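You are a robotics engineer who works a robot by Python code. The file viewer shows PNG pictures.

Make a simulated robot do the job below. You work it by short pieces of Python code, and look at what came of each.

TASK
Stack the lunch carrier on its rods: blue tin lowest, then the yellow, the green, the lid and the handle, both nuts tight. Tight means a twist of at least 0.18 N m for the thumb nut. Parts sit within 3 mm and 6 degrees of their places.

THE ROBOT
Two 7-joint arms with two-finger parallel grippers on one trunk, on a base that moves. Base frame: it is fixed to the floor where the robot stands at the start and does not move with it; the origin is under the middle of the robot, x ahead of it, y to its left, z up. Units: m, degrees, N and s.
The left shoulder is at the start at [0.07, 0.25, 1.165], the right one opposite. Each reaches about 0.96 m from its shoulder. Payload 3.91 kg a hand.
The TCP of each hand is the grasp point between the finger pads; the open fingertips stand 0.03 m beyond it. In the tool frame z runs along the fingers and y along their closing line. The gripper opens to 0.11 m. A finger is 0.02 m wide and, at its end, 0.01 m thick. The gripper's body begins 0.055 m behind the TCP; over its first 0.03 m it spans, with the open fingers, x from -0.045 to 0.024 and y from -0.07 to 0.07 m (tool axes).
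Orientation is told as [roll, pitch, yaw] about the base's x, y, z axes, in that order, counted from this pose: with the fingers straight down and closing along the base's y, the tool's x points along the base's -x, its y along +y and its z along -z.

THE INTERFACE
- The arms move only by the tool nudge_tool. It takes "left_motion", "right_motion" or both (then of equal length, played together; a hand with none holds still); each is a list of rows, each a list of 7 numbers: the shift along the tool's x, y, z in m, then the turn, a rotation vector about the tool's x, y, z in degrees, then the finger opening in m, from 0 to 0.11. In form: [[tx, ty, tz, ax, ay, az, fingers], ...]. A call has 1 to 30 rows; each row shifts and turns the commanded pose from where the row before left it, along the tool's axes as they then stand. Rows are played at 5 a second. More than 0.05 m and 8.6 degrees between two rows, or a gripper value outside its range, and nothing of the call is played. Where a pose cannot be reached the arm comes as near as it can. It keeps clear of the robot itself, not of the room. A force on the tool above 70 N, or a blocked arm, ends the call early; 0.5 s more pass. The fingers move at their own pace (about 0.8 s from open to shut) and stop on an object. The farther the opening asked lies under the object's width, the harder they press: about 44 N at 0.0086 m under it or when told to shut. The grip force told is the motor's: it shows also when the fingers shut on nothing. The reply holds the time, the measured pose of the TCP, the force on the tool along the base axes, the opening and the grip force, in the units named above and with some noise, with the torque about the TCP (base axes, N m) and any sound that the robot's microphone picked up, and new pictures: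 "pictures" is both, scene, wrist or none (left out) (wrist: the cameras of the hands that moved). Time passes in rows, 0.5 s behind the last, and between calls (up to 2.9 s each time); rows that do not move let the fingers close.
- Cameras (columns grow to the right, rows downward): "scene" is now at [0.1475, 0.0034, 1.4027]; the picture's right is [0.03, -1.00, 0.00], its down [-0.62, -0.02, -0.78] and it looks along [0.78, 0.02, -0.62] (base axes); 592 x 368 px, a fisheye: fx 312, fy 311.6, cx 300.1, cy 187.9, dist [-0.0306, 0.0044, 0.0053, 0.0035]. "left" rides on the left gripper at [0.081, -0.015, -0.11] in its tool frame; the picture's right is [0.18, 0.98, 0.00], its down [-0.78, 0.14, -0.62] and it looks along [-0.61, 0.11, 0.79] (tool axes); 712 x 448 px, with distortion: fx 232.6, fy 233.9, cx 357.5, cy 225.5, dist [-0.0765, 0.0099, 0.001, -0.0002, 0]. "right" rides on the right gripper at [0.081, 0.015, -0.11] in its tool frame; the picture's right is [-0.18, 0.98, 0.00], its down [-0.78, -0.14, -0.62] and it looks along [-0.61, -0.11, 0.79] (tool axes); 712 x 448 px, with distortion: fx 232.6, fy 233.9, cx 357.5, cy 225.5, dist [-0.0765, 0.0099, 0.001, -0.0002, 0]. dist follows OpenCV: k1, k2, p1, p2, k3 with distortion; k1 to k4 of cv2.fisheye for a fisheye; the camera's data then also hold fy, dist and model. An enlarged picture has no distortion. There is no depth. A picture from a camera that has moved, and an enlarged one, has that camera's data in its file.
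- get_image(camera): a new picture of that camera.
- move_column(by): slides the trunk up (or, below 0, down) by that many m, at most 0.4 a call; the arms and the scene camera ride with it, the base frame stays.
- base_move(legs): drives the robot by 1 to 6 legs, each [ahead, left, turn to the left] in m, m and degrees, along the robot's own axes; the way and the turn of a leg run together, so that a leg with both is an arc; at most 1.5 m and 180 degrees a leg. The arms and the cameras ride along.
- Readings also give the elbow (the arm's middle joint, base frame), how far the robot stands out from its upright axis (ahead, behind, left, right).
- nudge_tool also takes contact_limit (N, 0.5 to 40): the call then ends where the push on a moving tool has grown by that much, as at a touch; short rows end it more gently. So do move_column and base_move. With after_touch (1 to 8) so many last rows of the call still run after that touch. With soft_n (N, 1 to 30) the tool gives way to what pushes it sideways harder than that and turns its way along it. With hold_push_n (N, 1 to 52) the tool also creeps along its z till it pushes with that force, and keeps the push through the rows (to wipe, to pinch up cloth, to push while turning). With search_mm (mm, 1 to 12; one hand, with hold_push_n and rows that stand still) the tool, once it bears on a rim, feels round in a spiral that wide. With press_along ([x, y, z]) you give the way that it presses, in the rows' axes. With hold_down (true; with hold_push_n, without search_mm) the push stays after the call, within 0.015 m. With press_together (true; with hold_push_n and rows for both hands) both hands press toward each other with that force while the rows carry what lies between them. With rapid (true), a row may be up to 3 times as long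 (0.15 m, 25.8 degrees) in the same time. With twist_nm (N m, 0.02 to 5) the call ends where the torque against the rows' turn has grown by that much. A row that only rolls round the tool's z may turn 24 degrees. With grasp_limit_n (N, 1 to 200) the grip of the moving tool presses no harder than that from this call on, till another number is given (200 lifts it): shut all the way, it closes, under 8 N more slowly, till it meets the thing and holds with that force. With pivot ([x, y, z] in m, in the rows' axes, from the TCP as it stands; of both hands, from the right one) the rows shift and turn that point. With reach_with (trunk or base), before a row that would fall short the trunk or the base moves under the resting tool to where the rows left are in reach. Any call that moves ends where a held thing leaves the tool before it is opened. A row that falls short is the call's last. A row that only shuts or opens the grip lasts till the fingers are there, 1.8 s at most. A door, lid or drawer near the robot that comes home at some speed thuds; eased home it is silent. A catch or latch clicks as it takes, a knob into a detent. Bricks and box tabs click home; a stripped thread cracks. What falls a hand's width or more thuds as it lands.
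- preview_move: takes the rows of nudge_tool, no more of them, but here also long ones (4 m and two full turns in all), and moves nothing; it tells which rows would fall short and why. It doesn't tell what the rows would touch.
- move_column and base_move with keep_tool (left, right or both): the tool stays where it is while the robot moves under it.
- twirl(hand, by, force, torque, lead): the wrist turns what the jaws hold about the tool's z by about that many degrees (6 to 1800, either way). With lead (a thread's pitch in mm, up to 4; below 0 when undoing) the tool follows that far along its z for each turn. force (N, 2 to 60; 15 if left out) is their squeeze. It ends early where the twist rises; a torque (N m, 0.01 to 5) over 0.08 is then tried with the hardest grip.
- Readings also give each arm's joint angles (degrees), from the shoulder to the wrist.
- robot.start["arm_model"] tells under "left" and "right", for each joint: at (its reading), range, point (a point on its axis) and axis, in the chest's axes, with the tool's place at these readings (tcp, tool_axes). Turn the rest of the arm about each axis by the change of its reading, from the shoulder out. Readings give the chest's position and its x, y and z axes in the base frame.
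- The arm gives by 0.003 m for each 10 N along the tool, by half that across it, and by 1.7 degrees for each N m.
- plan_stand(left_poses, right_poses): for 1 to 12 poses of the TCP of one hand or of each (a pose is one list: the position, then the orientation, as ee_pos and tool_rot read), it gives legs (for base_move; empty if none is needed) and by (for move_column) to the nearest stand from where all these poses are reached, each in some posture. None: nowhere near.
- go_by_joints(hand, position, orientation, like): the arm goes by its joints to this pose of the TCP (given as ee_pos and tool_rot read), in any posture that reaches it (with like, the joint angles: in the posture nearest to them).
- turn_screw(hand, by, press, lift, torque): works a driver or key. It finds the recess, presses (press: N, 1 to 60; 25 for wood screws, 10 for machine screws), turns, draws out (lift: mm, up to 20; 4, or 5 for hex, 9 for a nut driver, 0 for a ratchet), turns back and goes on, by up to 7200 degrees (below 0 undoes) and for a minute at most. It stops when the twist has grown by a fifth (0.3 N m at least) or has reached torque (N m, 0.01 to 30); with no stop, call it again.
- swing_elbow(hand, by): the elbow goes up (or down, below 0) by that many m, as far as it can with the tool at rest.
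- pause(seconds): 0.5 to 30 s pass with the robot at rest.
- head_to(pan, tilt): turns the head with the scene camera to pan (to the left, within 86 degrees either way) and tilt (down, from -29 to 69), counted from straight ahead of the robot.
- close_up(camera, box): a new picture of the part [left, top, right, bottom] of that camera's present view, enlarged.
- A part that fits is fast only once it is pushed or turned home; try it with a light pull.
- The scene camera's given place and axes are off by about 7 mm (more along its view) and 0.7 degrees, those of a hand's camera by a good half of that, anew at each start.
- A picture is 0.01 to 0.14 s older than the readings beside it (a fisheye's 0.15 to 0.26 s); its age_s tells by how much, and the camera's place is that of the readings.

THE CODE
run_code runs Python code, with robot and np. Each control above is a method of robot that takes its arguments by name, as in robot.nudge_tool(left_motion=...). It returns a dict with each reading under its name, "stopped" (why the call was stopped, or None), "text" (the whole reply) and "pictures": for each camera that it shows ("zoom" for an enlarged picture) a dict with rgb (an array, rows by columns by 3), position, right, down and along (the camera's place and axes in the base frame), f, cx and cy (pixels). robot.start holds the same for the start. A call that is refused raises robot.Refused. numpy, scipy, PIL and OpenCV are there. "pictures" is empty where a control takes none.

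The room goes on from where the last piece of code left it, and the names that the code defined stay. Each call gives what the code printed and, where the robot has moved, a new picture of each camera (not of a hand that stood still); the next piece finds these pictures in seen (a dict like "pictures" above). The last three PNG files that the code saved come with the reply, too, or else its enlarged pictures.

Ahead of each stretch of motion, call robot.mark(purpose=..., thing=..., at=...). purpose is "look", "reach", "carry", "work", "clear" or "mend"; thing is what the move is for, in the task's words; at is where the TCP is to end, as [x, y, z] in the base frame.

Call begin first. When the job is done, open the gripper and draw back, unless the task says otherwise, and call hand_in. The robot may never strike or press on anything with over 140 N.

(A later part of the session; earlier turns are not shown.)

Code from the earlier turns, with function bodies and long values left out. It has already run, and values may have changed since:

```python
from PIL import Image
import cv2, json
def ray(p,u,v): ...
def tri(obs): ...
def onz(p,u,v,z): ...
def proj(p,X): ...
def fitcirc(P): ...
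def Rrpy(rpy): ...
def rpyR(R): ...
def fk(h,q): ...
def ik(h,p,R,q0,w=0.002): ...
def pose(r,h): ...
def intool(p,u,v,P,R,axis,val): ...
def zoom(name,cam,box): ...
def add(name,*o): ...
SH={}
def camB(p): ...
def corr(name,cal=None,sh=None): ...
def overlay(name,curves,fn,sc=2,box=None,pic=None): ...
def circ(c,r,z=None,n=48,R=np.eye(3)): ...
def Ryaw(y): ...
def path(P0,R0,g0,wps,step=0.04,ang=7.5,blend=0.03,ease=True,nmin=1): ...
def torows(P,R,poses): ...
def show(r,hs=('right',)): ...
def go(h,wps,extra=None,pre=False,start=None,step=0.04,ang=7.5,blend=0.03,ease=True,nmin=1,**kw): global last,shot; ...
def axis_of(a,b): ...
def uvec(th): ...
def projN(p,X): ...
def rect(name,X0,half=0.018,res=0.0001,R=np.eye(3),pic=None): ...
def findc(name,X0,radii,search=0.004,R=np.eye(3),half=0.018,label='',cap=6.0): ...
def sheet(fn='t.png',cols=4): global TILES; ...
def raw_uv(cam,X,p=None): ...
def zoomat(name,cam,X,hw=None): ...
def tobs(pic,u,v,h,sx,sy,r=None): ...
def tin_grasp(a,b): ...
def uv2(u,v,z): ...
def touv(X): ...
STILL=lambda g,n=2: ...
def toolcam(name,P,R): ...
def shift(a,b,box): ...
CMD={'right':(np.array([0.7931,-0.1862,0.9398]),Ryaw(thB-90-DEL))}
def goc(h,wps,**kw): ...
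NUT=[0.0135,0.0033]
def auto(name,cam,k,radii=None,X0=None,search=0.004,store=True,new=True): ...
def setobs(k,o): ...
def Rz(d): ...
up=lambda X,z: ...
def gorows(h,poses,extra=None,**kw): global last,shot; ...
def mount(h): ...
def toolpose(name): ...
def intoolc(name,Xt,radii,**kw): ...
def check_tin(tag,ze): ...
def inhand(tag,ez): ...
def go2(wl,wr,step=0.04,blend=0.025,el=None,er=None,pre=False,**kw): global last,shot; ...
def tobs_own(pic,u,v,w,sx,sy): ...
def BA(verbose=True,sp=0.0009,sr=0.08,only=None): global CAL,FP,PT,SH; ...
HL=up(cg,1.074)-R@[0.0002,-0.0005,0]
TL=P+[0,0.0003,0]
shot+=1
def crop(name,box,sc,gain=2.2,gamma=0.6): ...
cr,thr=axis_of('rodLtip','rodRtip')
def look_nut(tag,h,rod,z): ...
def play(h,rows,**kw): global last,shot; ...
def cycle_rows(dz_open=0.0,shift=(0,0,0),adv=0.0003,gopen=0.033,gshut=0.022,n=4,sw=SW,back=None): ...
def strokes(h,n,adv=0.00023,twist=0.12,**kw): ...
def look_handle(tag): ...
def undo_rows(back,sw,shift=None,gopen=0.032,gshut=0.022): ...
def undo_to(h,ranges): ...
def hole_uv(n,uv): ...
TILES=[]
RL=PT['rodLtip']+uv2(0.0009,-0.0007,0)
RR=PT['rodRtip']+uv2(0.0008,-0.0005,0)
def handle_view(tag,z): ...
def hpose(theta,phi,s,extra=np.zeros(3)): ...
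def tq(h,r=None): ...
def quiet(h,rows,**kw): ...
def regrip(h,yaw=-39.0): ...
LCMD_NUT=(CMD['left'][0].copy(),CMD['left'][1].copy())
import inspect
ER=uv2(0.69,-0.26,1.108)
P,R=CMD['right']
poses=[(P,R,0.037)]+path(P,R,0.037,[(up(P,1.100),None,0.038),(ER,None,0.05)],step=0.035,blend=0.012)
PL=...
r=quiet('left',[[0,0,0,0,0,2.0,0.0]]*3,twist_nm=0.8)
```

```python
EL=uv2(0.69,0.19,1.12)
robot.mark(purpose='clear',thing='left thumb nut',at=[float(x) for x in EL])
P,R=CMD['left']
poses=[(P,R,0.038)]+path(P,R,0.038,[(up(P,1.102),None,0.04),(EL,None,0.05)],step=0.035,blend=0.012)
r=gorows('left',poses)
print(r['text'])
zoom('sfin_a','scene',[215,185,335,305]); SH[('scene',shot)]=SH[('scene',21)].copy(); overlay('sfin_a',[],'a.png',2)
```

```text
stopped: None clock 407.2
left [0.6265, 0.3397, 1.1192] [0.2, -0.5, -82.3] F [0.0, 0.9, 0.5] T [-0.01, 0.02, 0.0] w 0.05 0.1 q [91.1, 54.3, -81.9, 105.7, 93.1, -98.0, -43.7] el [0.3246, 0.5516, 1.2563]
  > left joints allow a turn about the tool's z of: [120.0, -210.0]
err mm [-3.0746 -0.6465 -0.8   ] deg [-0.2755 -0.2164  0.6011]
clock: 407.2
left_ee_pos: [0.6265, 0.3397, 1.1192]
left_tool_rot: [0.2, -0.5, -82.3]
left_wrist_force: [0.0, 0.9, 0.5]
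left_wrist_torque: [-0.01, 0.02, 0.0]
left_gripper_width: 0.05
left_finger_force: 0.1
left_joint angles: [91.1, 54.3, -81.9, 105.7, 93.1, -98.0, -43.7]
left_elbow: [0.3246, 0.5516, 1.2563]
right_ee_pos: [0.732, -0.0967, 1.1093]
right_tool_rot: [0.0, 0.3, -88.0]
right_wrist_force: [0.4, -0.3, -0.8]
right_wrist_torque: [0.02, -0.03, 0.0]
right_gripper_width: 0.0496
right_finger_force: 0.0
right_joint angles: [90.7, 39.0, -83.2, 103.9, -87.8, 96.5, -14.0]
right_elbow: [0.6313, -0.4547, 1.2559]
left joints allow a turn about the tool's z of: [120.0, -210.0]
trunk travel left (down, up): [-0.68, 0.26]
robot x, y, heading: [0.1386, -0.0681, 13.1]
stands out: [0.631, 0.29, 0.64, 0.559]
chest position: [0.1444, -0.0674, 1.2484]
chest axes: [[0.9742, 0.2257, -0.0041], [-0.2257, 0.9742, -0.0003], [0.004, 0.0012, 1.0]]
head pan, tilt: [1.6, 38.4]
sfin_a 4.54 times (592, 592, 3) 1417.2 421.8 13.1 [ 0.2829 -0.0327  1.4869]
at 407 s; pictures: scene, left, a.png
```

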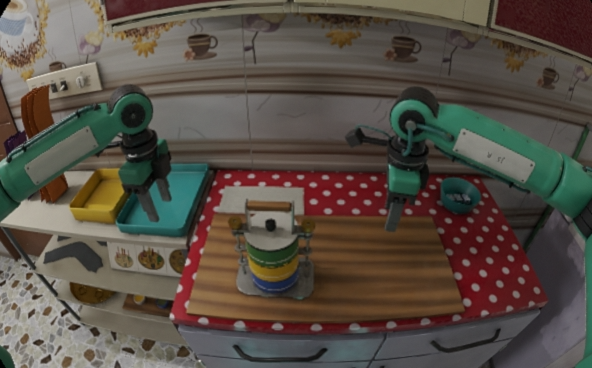

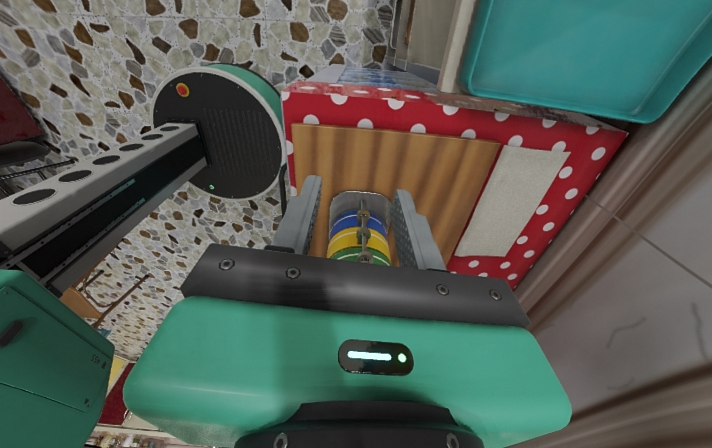

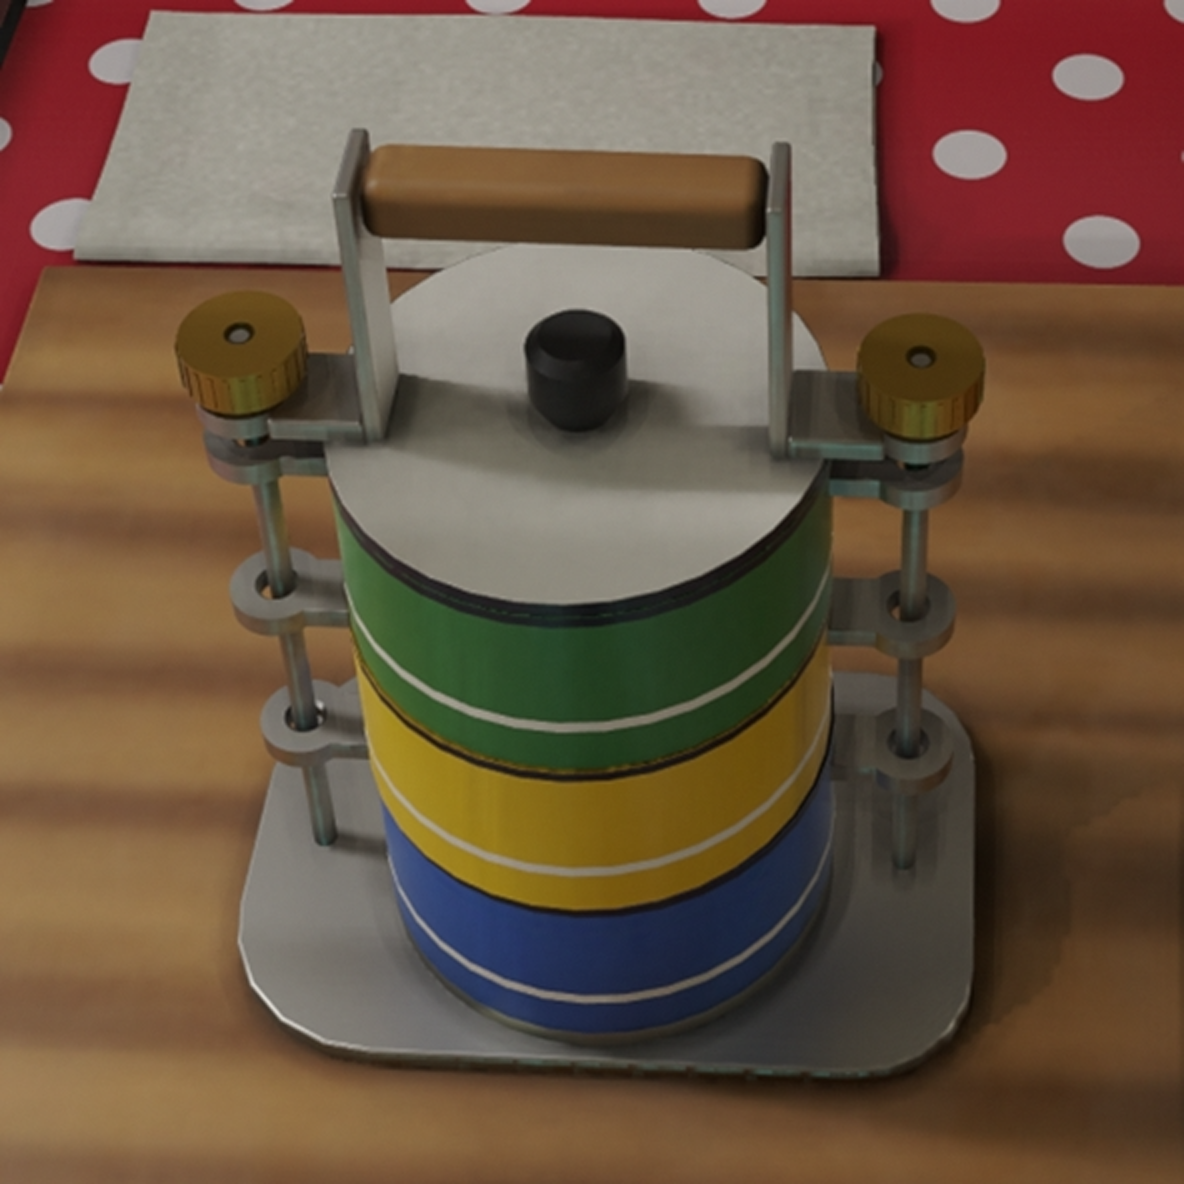

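```python
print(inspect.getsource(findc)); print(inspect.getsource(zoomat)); print(NUT)
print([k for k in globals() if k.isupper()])
zoom('sfin_l','scene',[222,205,272,295]); zoom('sfin_r','scene',[276,205,326,295])
SH[('scene',shot)]=SH[('scene',21)].copy()
overlay('sfin_l',[],'b.png',2); overlay('sfin_r',[],'c.png',2)
z=robot.close_up(camera='left',box=[315,180,415,275]); Image.fromarray(z['pictures']['zoom']['rgb']).resize((944,896)).save('d.png')
```

```text
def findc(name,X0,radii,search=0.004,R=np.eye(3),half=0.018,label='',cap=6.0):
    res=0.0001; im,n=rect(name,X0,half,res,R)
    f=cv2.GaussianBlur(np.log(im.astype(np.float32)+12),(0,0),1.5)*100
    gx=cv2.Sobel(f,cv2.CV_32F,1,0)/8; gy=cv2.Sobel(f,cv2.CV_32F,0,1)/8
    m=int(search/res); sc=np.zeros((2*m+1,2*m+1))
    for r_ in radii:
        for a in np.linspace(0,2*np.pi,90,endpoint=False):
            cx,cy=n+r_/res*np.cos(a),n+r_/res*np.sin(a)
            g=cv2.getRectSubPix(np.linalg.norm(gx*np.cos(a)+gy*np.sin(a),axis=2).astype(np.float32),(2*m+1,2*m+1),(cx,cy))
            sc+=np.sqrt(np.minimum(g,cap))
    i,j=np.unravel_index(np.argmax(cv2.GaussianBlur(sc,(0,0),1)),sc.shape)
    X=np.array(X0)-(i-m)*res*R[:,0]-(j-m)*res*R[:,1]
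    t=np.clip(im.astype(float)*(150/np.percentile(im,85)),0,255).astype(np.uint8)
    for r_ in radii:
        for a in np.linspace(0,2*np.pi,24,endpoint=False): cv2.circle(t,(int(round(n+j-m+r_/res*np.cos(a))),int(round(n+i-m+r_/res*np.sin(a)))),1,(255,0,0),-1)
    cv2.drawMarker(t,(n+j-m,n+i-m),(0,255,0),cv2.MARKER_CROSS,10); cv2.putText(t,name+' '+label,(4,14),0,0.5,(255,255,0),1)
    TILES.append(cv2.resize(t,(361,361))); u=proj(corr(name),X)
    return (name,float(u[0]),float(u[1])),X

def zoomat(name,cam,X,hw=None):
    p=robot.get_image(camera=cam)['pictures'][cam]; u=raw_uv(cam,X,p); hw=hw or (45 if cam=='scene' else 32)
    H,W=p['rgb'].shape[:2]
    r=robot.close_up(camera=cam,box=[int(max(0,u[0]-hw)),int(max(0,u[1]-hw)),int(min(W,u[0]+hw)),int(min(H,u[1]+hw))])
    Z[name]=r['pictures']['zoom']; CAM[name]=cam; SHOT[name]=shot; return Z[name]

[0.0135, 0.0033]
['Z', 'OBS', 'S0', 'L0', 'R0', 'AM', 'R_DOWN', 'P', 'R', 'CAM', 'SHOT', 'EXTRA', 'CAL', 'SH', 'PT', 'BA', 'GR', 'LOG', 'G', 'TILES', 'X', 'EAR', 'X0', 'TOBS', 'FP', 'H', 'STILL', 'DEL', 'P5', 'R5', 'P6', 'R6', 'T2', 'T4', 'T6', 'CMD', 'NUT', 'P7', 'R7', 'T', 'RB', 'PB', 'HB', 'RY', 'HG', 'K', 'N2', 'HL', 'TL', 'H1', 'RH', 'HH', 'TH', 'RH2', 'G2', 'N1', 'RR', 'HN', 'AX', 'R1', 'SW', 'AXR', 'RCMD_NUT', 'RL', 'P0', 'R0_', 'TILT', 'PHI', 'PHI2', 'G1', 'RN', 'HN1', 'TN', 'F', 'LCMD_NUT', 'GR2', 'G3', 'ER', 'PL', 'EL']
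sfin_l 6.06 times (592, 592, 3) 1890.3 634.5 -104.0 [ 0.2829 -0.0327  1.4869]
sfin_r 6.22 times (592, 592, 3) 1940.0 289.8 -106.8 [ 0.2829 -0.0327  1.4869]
at 407 s; pictures: b.png, c.png, d.png
```

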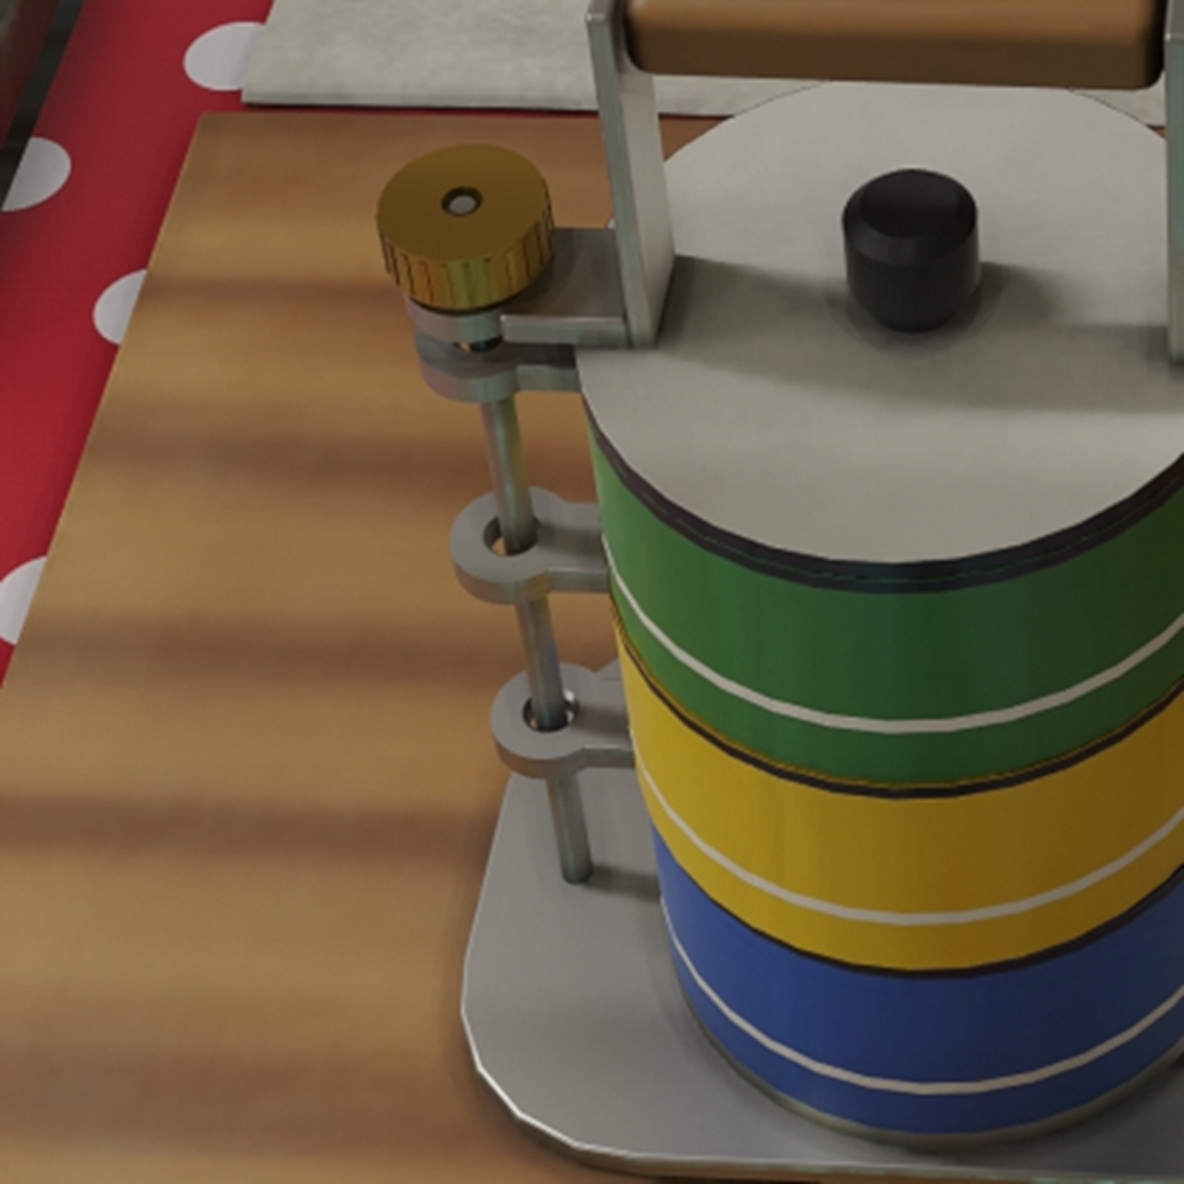

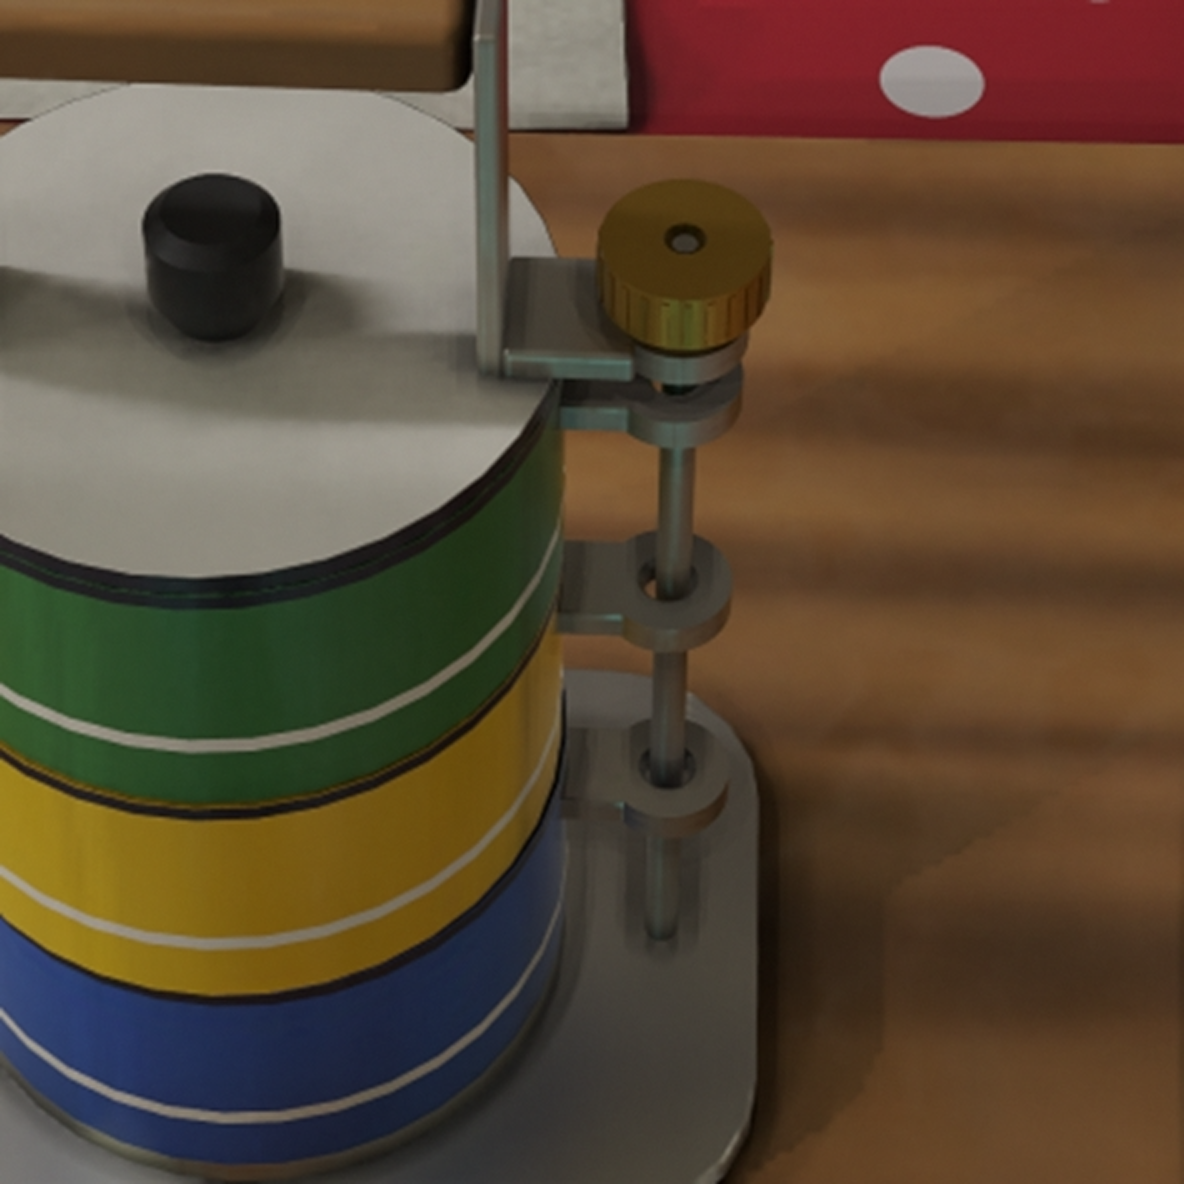

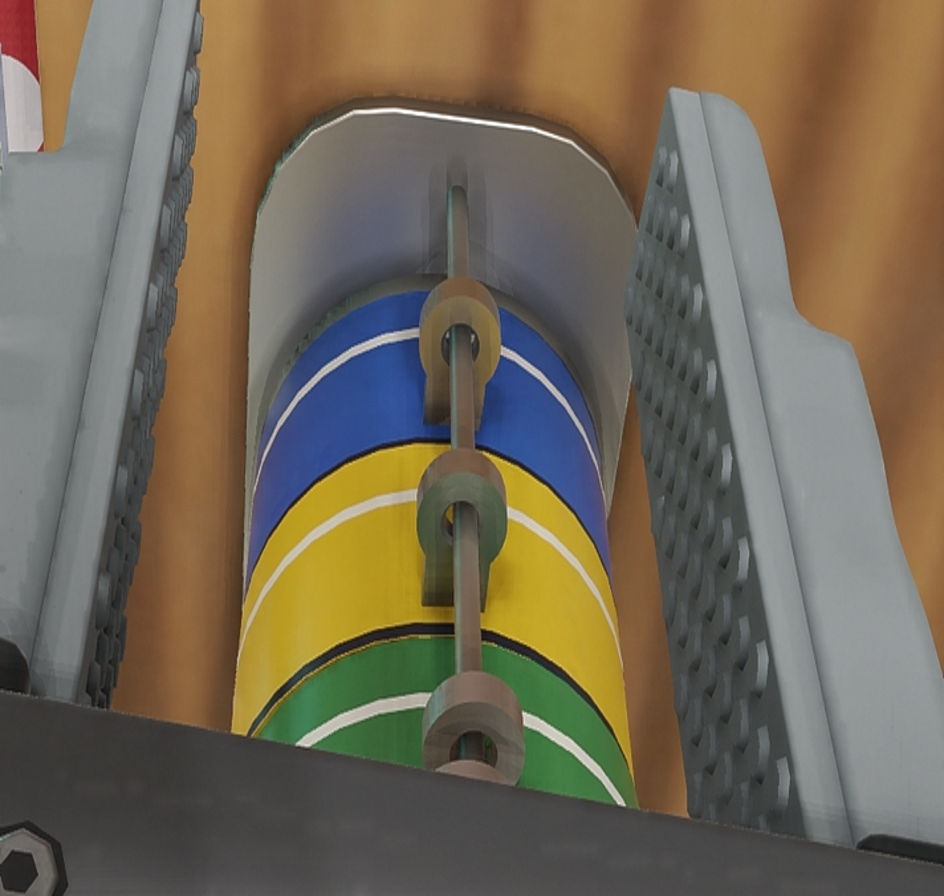

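```python
TILES.clear()
_,XL=findc('sfin_a',up(RL,1.0466),NUT,search=0.005); _,XR=findc('sfin_a',up(RR,1.0466),NUT,search=0.008)
print('nut L - rod',1000*touv(XL-RL),'nut R - rod',1000*touv(XR-RR),'span',np.linalg.norm(XL-XR),'turn',np.degrees(np.arctan2(*(XL-XR)[[1,0]])-np.arctan2(*(RL-RR)[[1,0]])))
mid=(XL+XR)/2
print('HL',HL,'TL',TL)
for z in (1.026,1.028,1.030,1.032):
    best=None
    for rad in (0.052,0.053,0.054):
        _,X=findc('sfin_a',up(mid,z),[rad],search=0.005,half=0.062); print(z,rad,np.round(1000*touv(X-mid)[:2],1))
TILES[:]=TILES[:2]+TILES[5:11]
sheet()
```

```text
nut L - rod [0.4572 0.2023 0.3594] nut R - rod [0.2174 0.0524 0.3091] span 0.14795901968357072 turn -0.09225694786027687
HL [0.6974 0.1325 1.074 ] TL [0.6974 0.1328 1.074 ]
1.026 0.052 [-3.1  3.1]
1.026 0.053 [-2.2  2.4]
1.026 0.054 [-1.3  1.3]
1.028 0.052 [-4.4 -1. ]
1.028 0.053 [-3.8  2.4]
1.028 0.054 [-2.9  1. ]
1.03 0.052 [-2.2  5.6]
1.03 0.053 [-5.2 -0.4]
1.03 0.054 [-4.6  1.2]
1.032 0.052 [-3.8  5. ]
1.032 0.053 [-5.4 -2.4]
1.032 0.054 [-5.4 -1.2]
at 407 s; pictures: t.png
```

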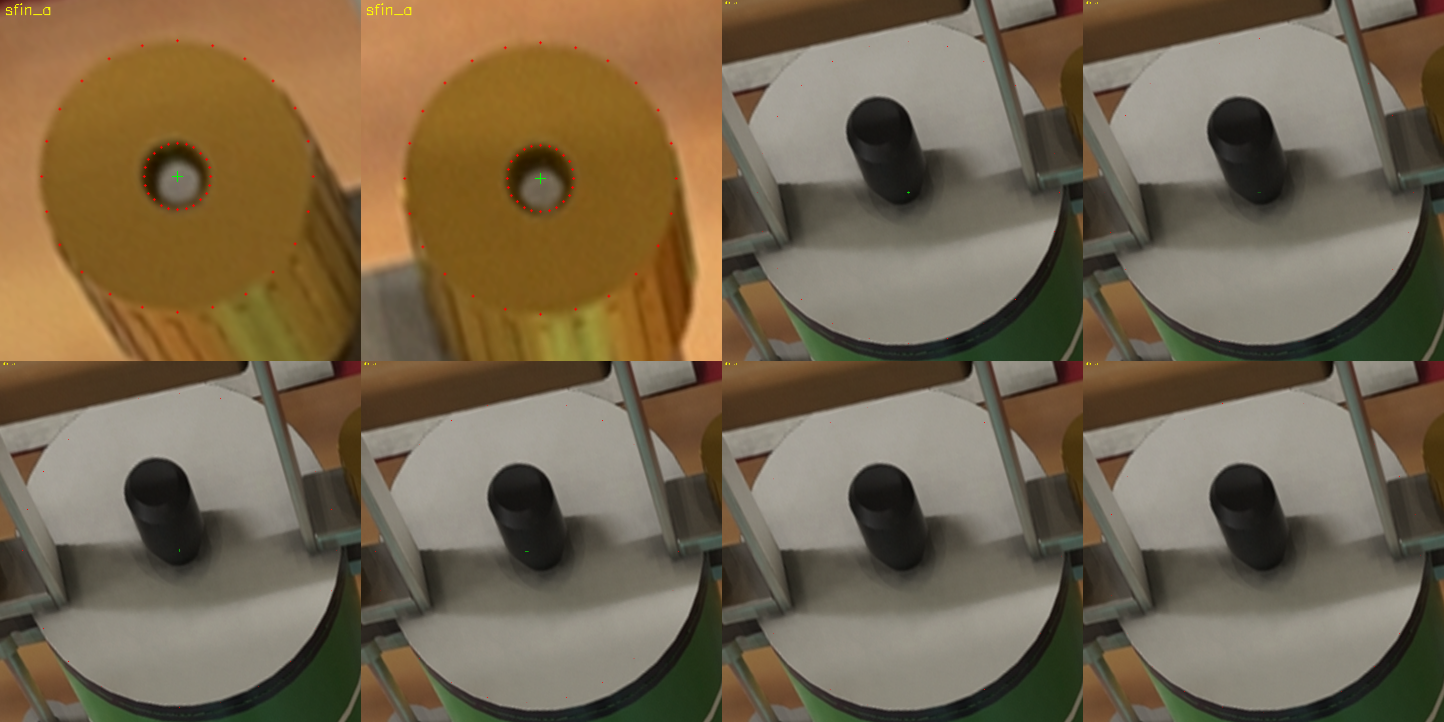

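```python
TILES.clear()
for z in (1.023,1.025,1.027):
    for rad in (0.055,0.056):
        _,X=findc('sfin_a',up(mid,z),[rad],search=0.004,half=0.064,label=f'{z} {rad}'); print(z,rad,np.round(1000*touv(X-mid)[:2],1))
im,n=rect('sfin_a',up(mid,1.025),0.09,0.00015,np.eye(3))
t=np.clip(im.astype(float)*1.4,0,255).astype(np.uint8).copy()
for a in np.linspace(0,2*np.pi,72,endpoint=False): cv2.circle(t,(int(round(n+0.055/0.00015*np.cos(a))),int(round(n+0.055/0.00015*np.sin(a)))),2,(255,0,0),-1)
Image.fromarray(t).save('a.png')
```

```text
1.023 0.055 [2.2 2.2]
1.023 0.056 [4.1 1.8]
1.025 0.055 [0.7 1.8]
1.025 0.056 [2.3 1.4]
1.027 0.055 [-1.1  1.4]
1.027 0.056 [0.2 0.9]
at 407 s; pictures: a.png
```

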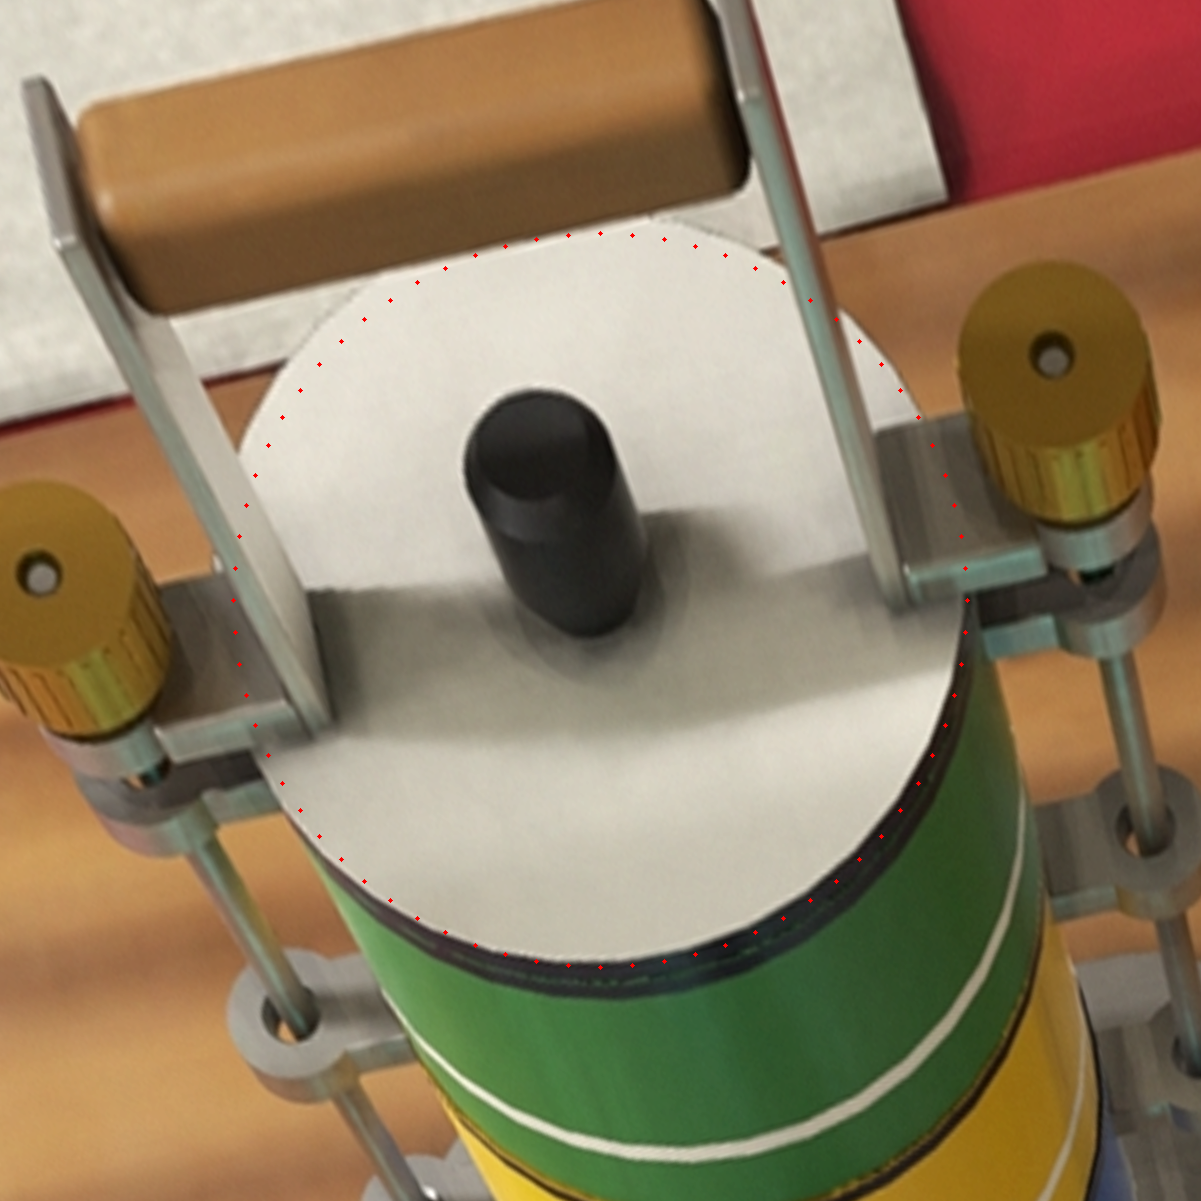

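Request:
hand_in()

```text
Handed in.
```

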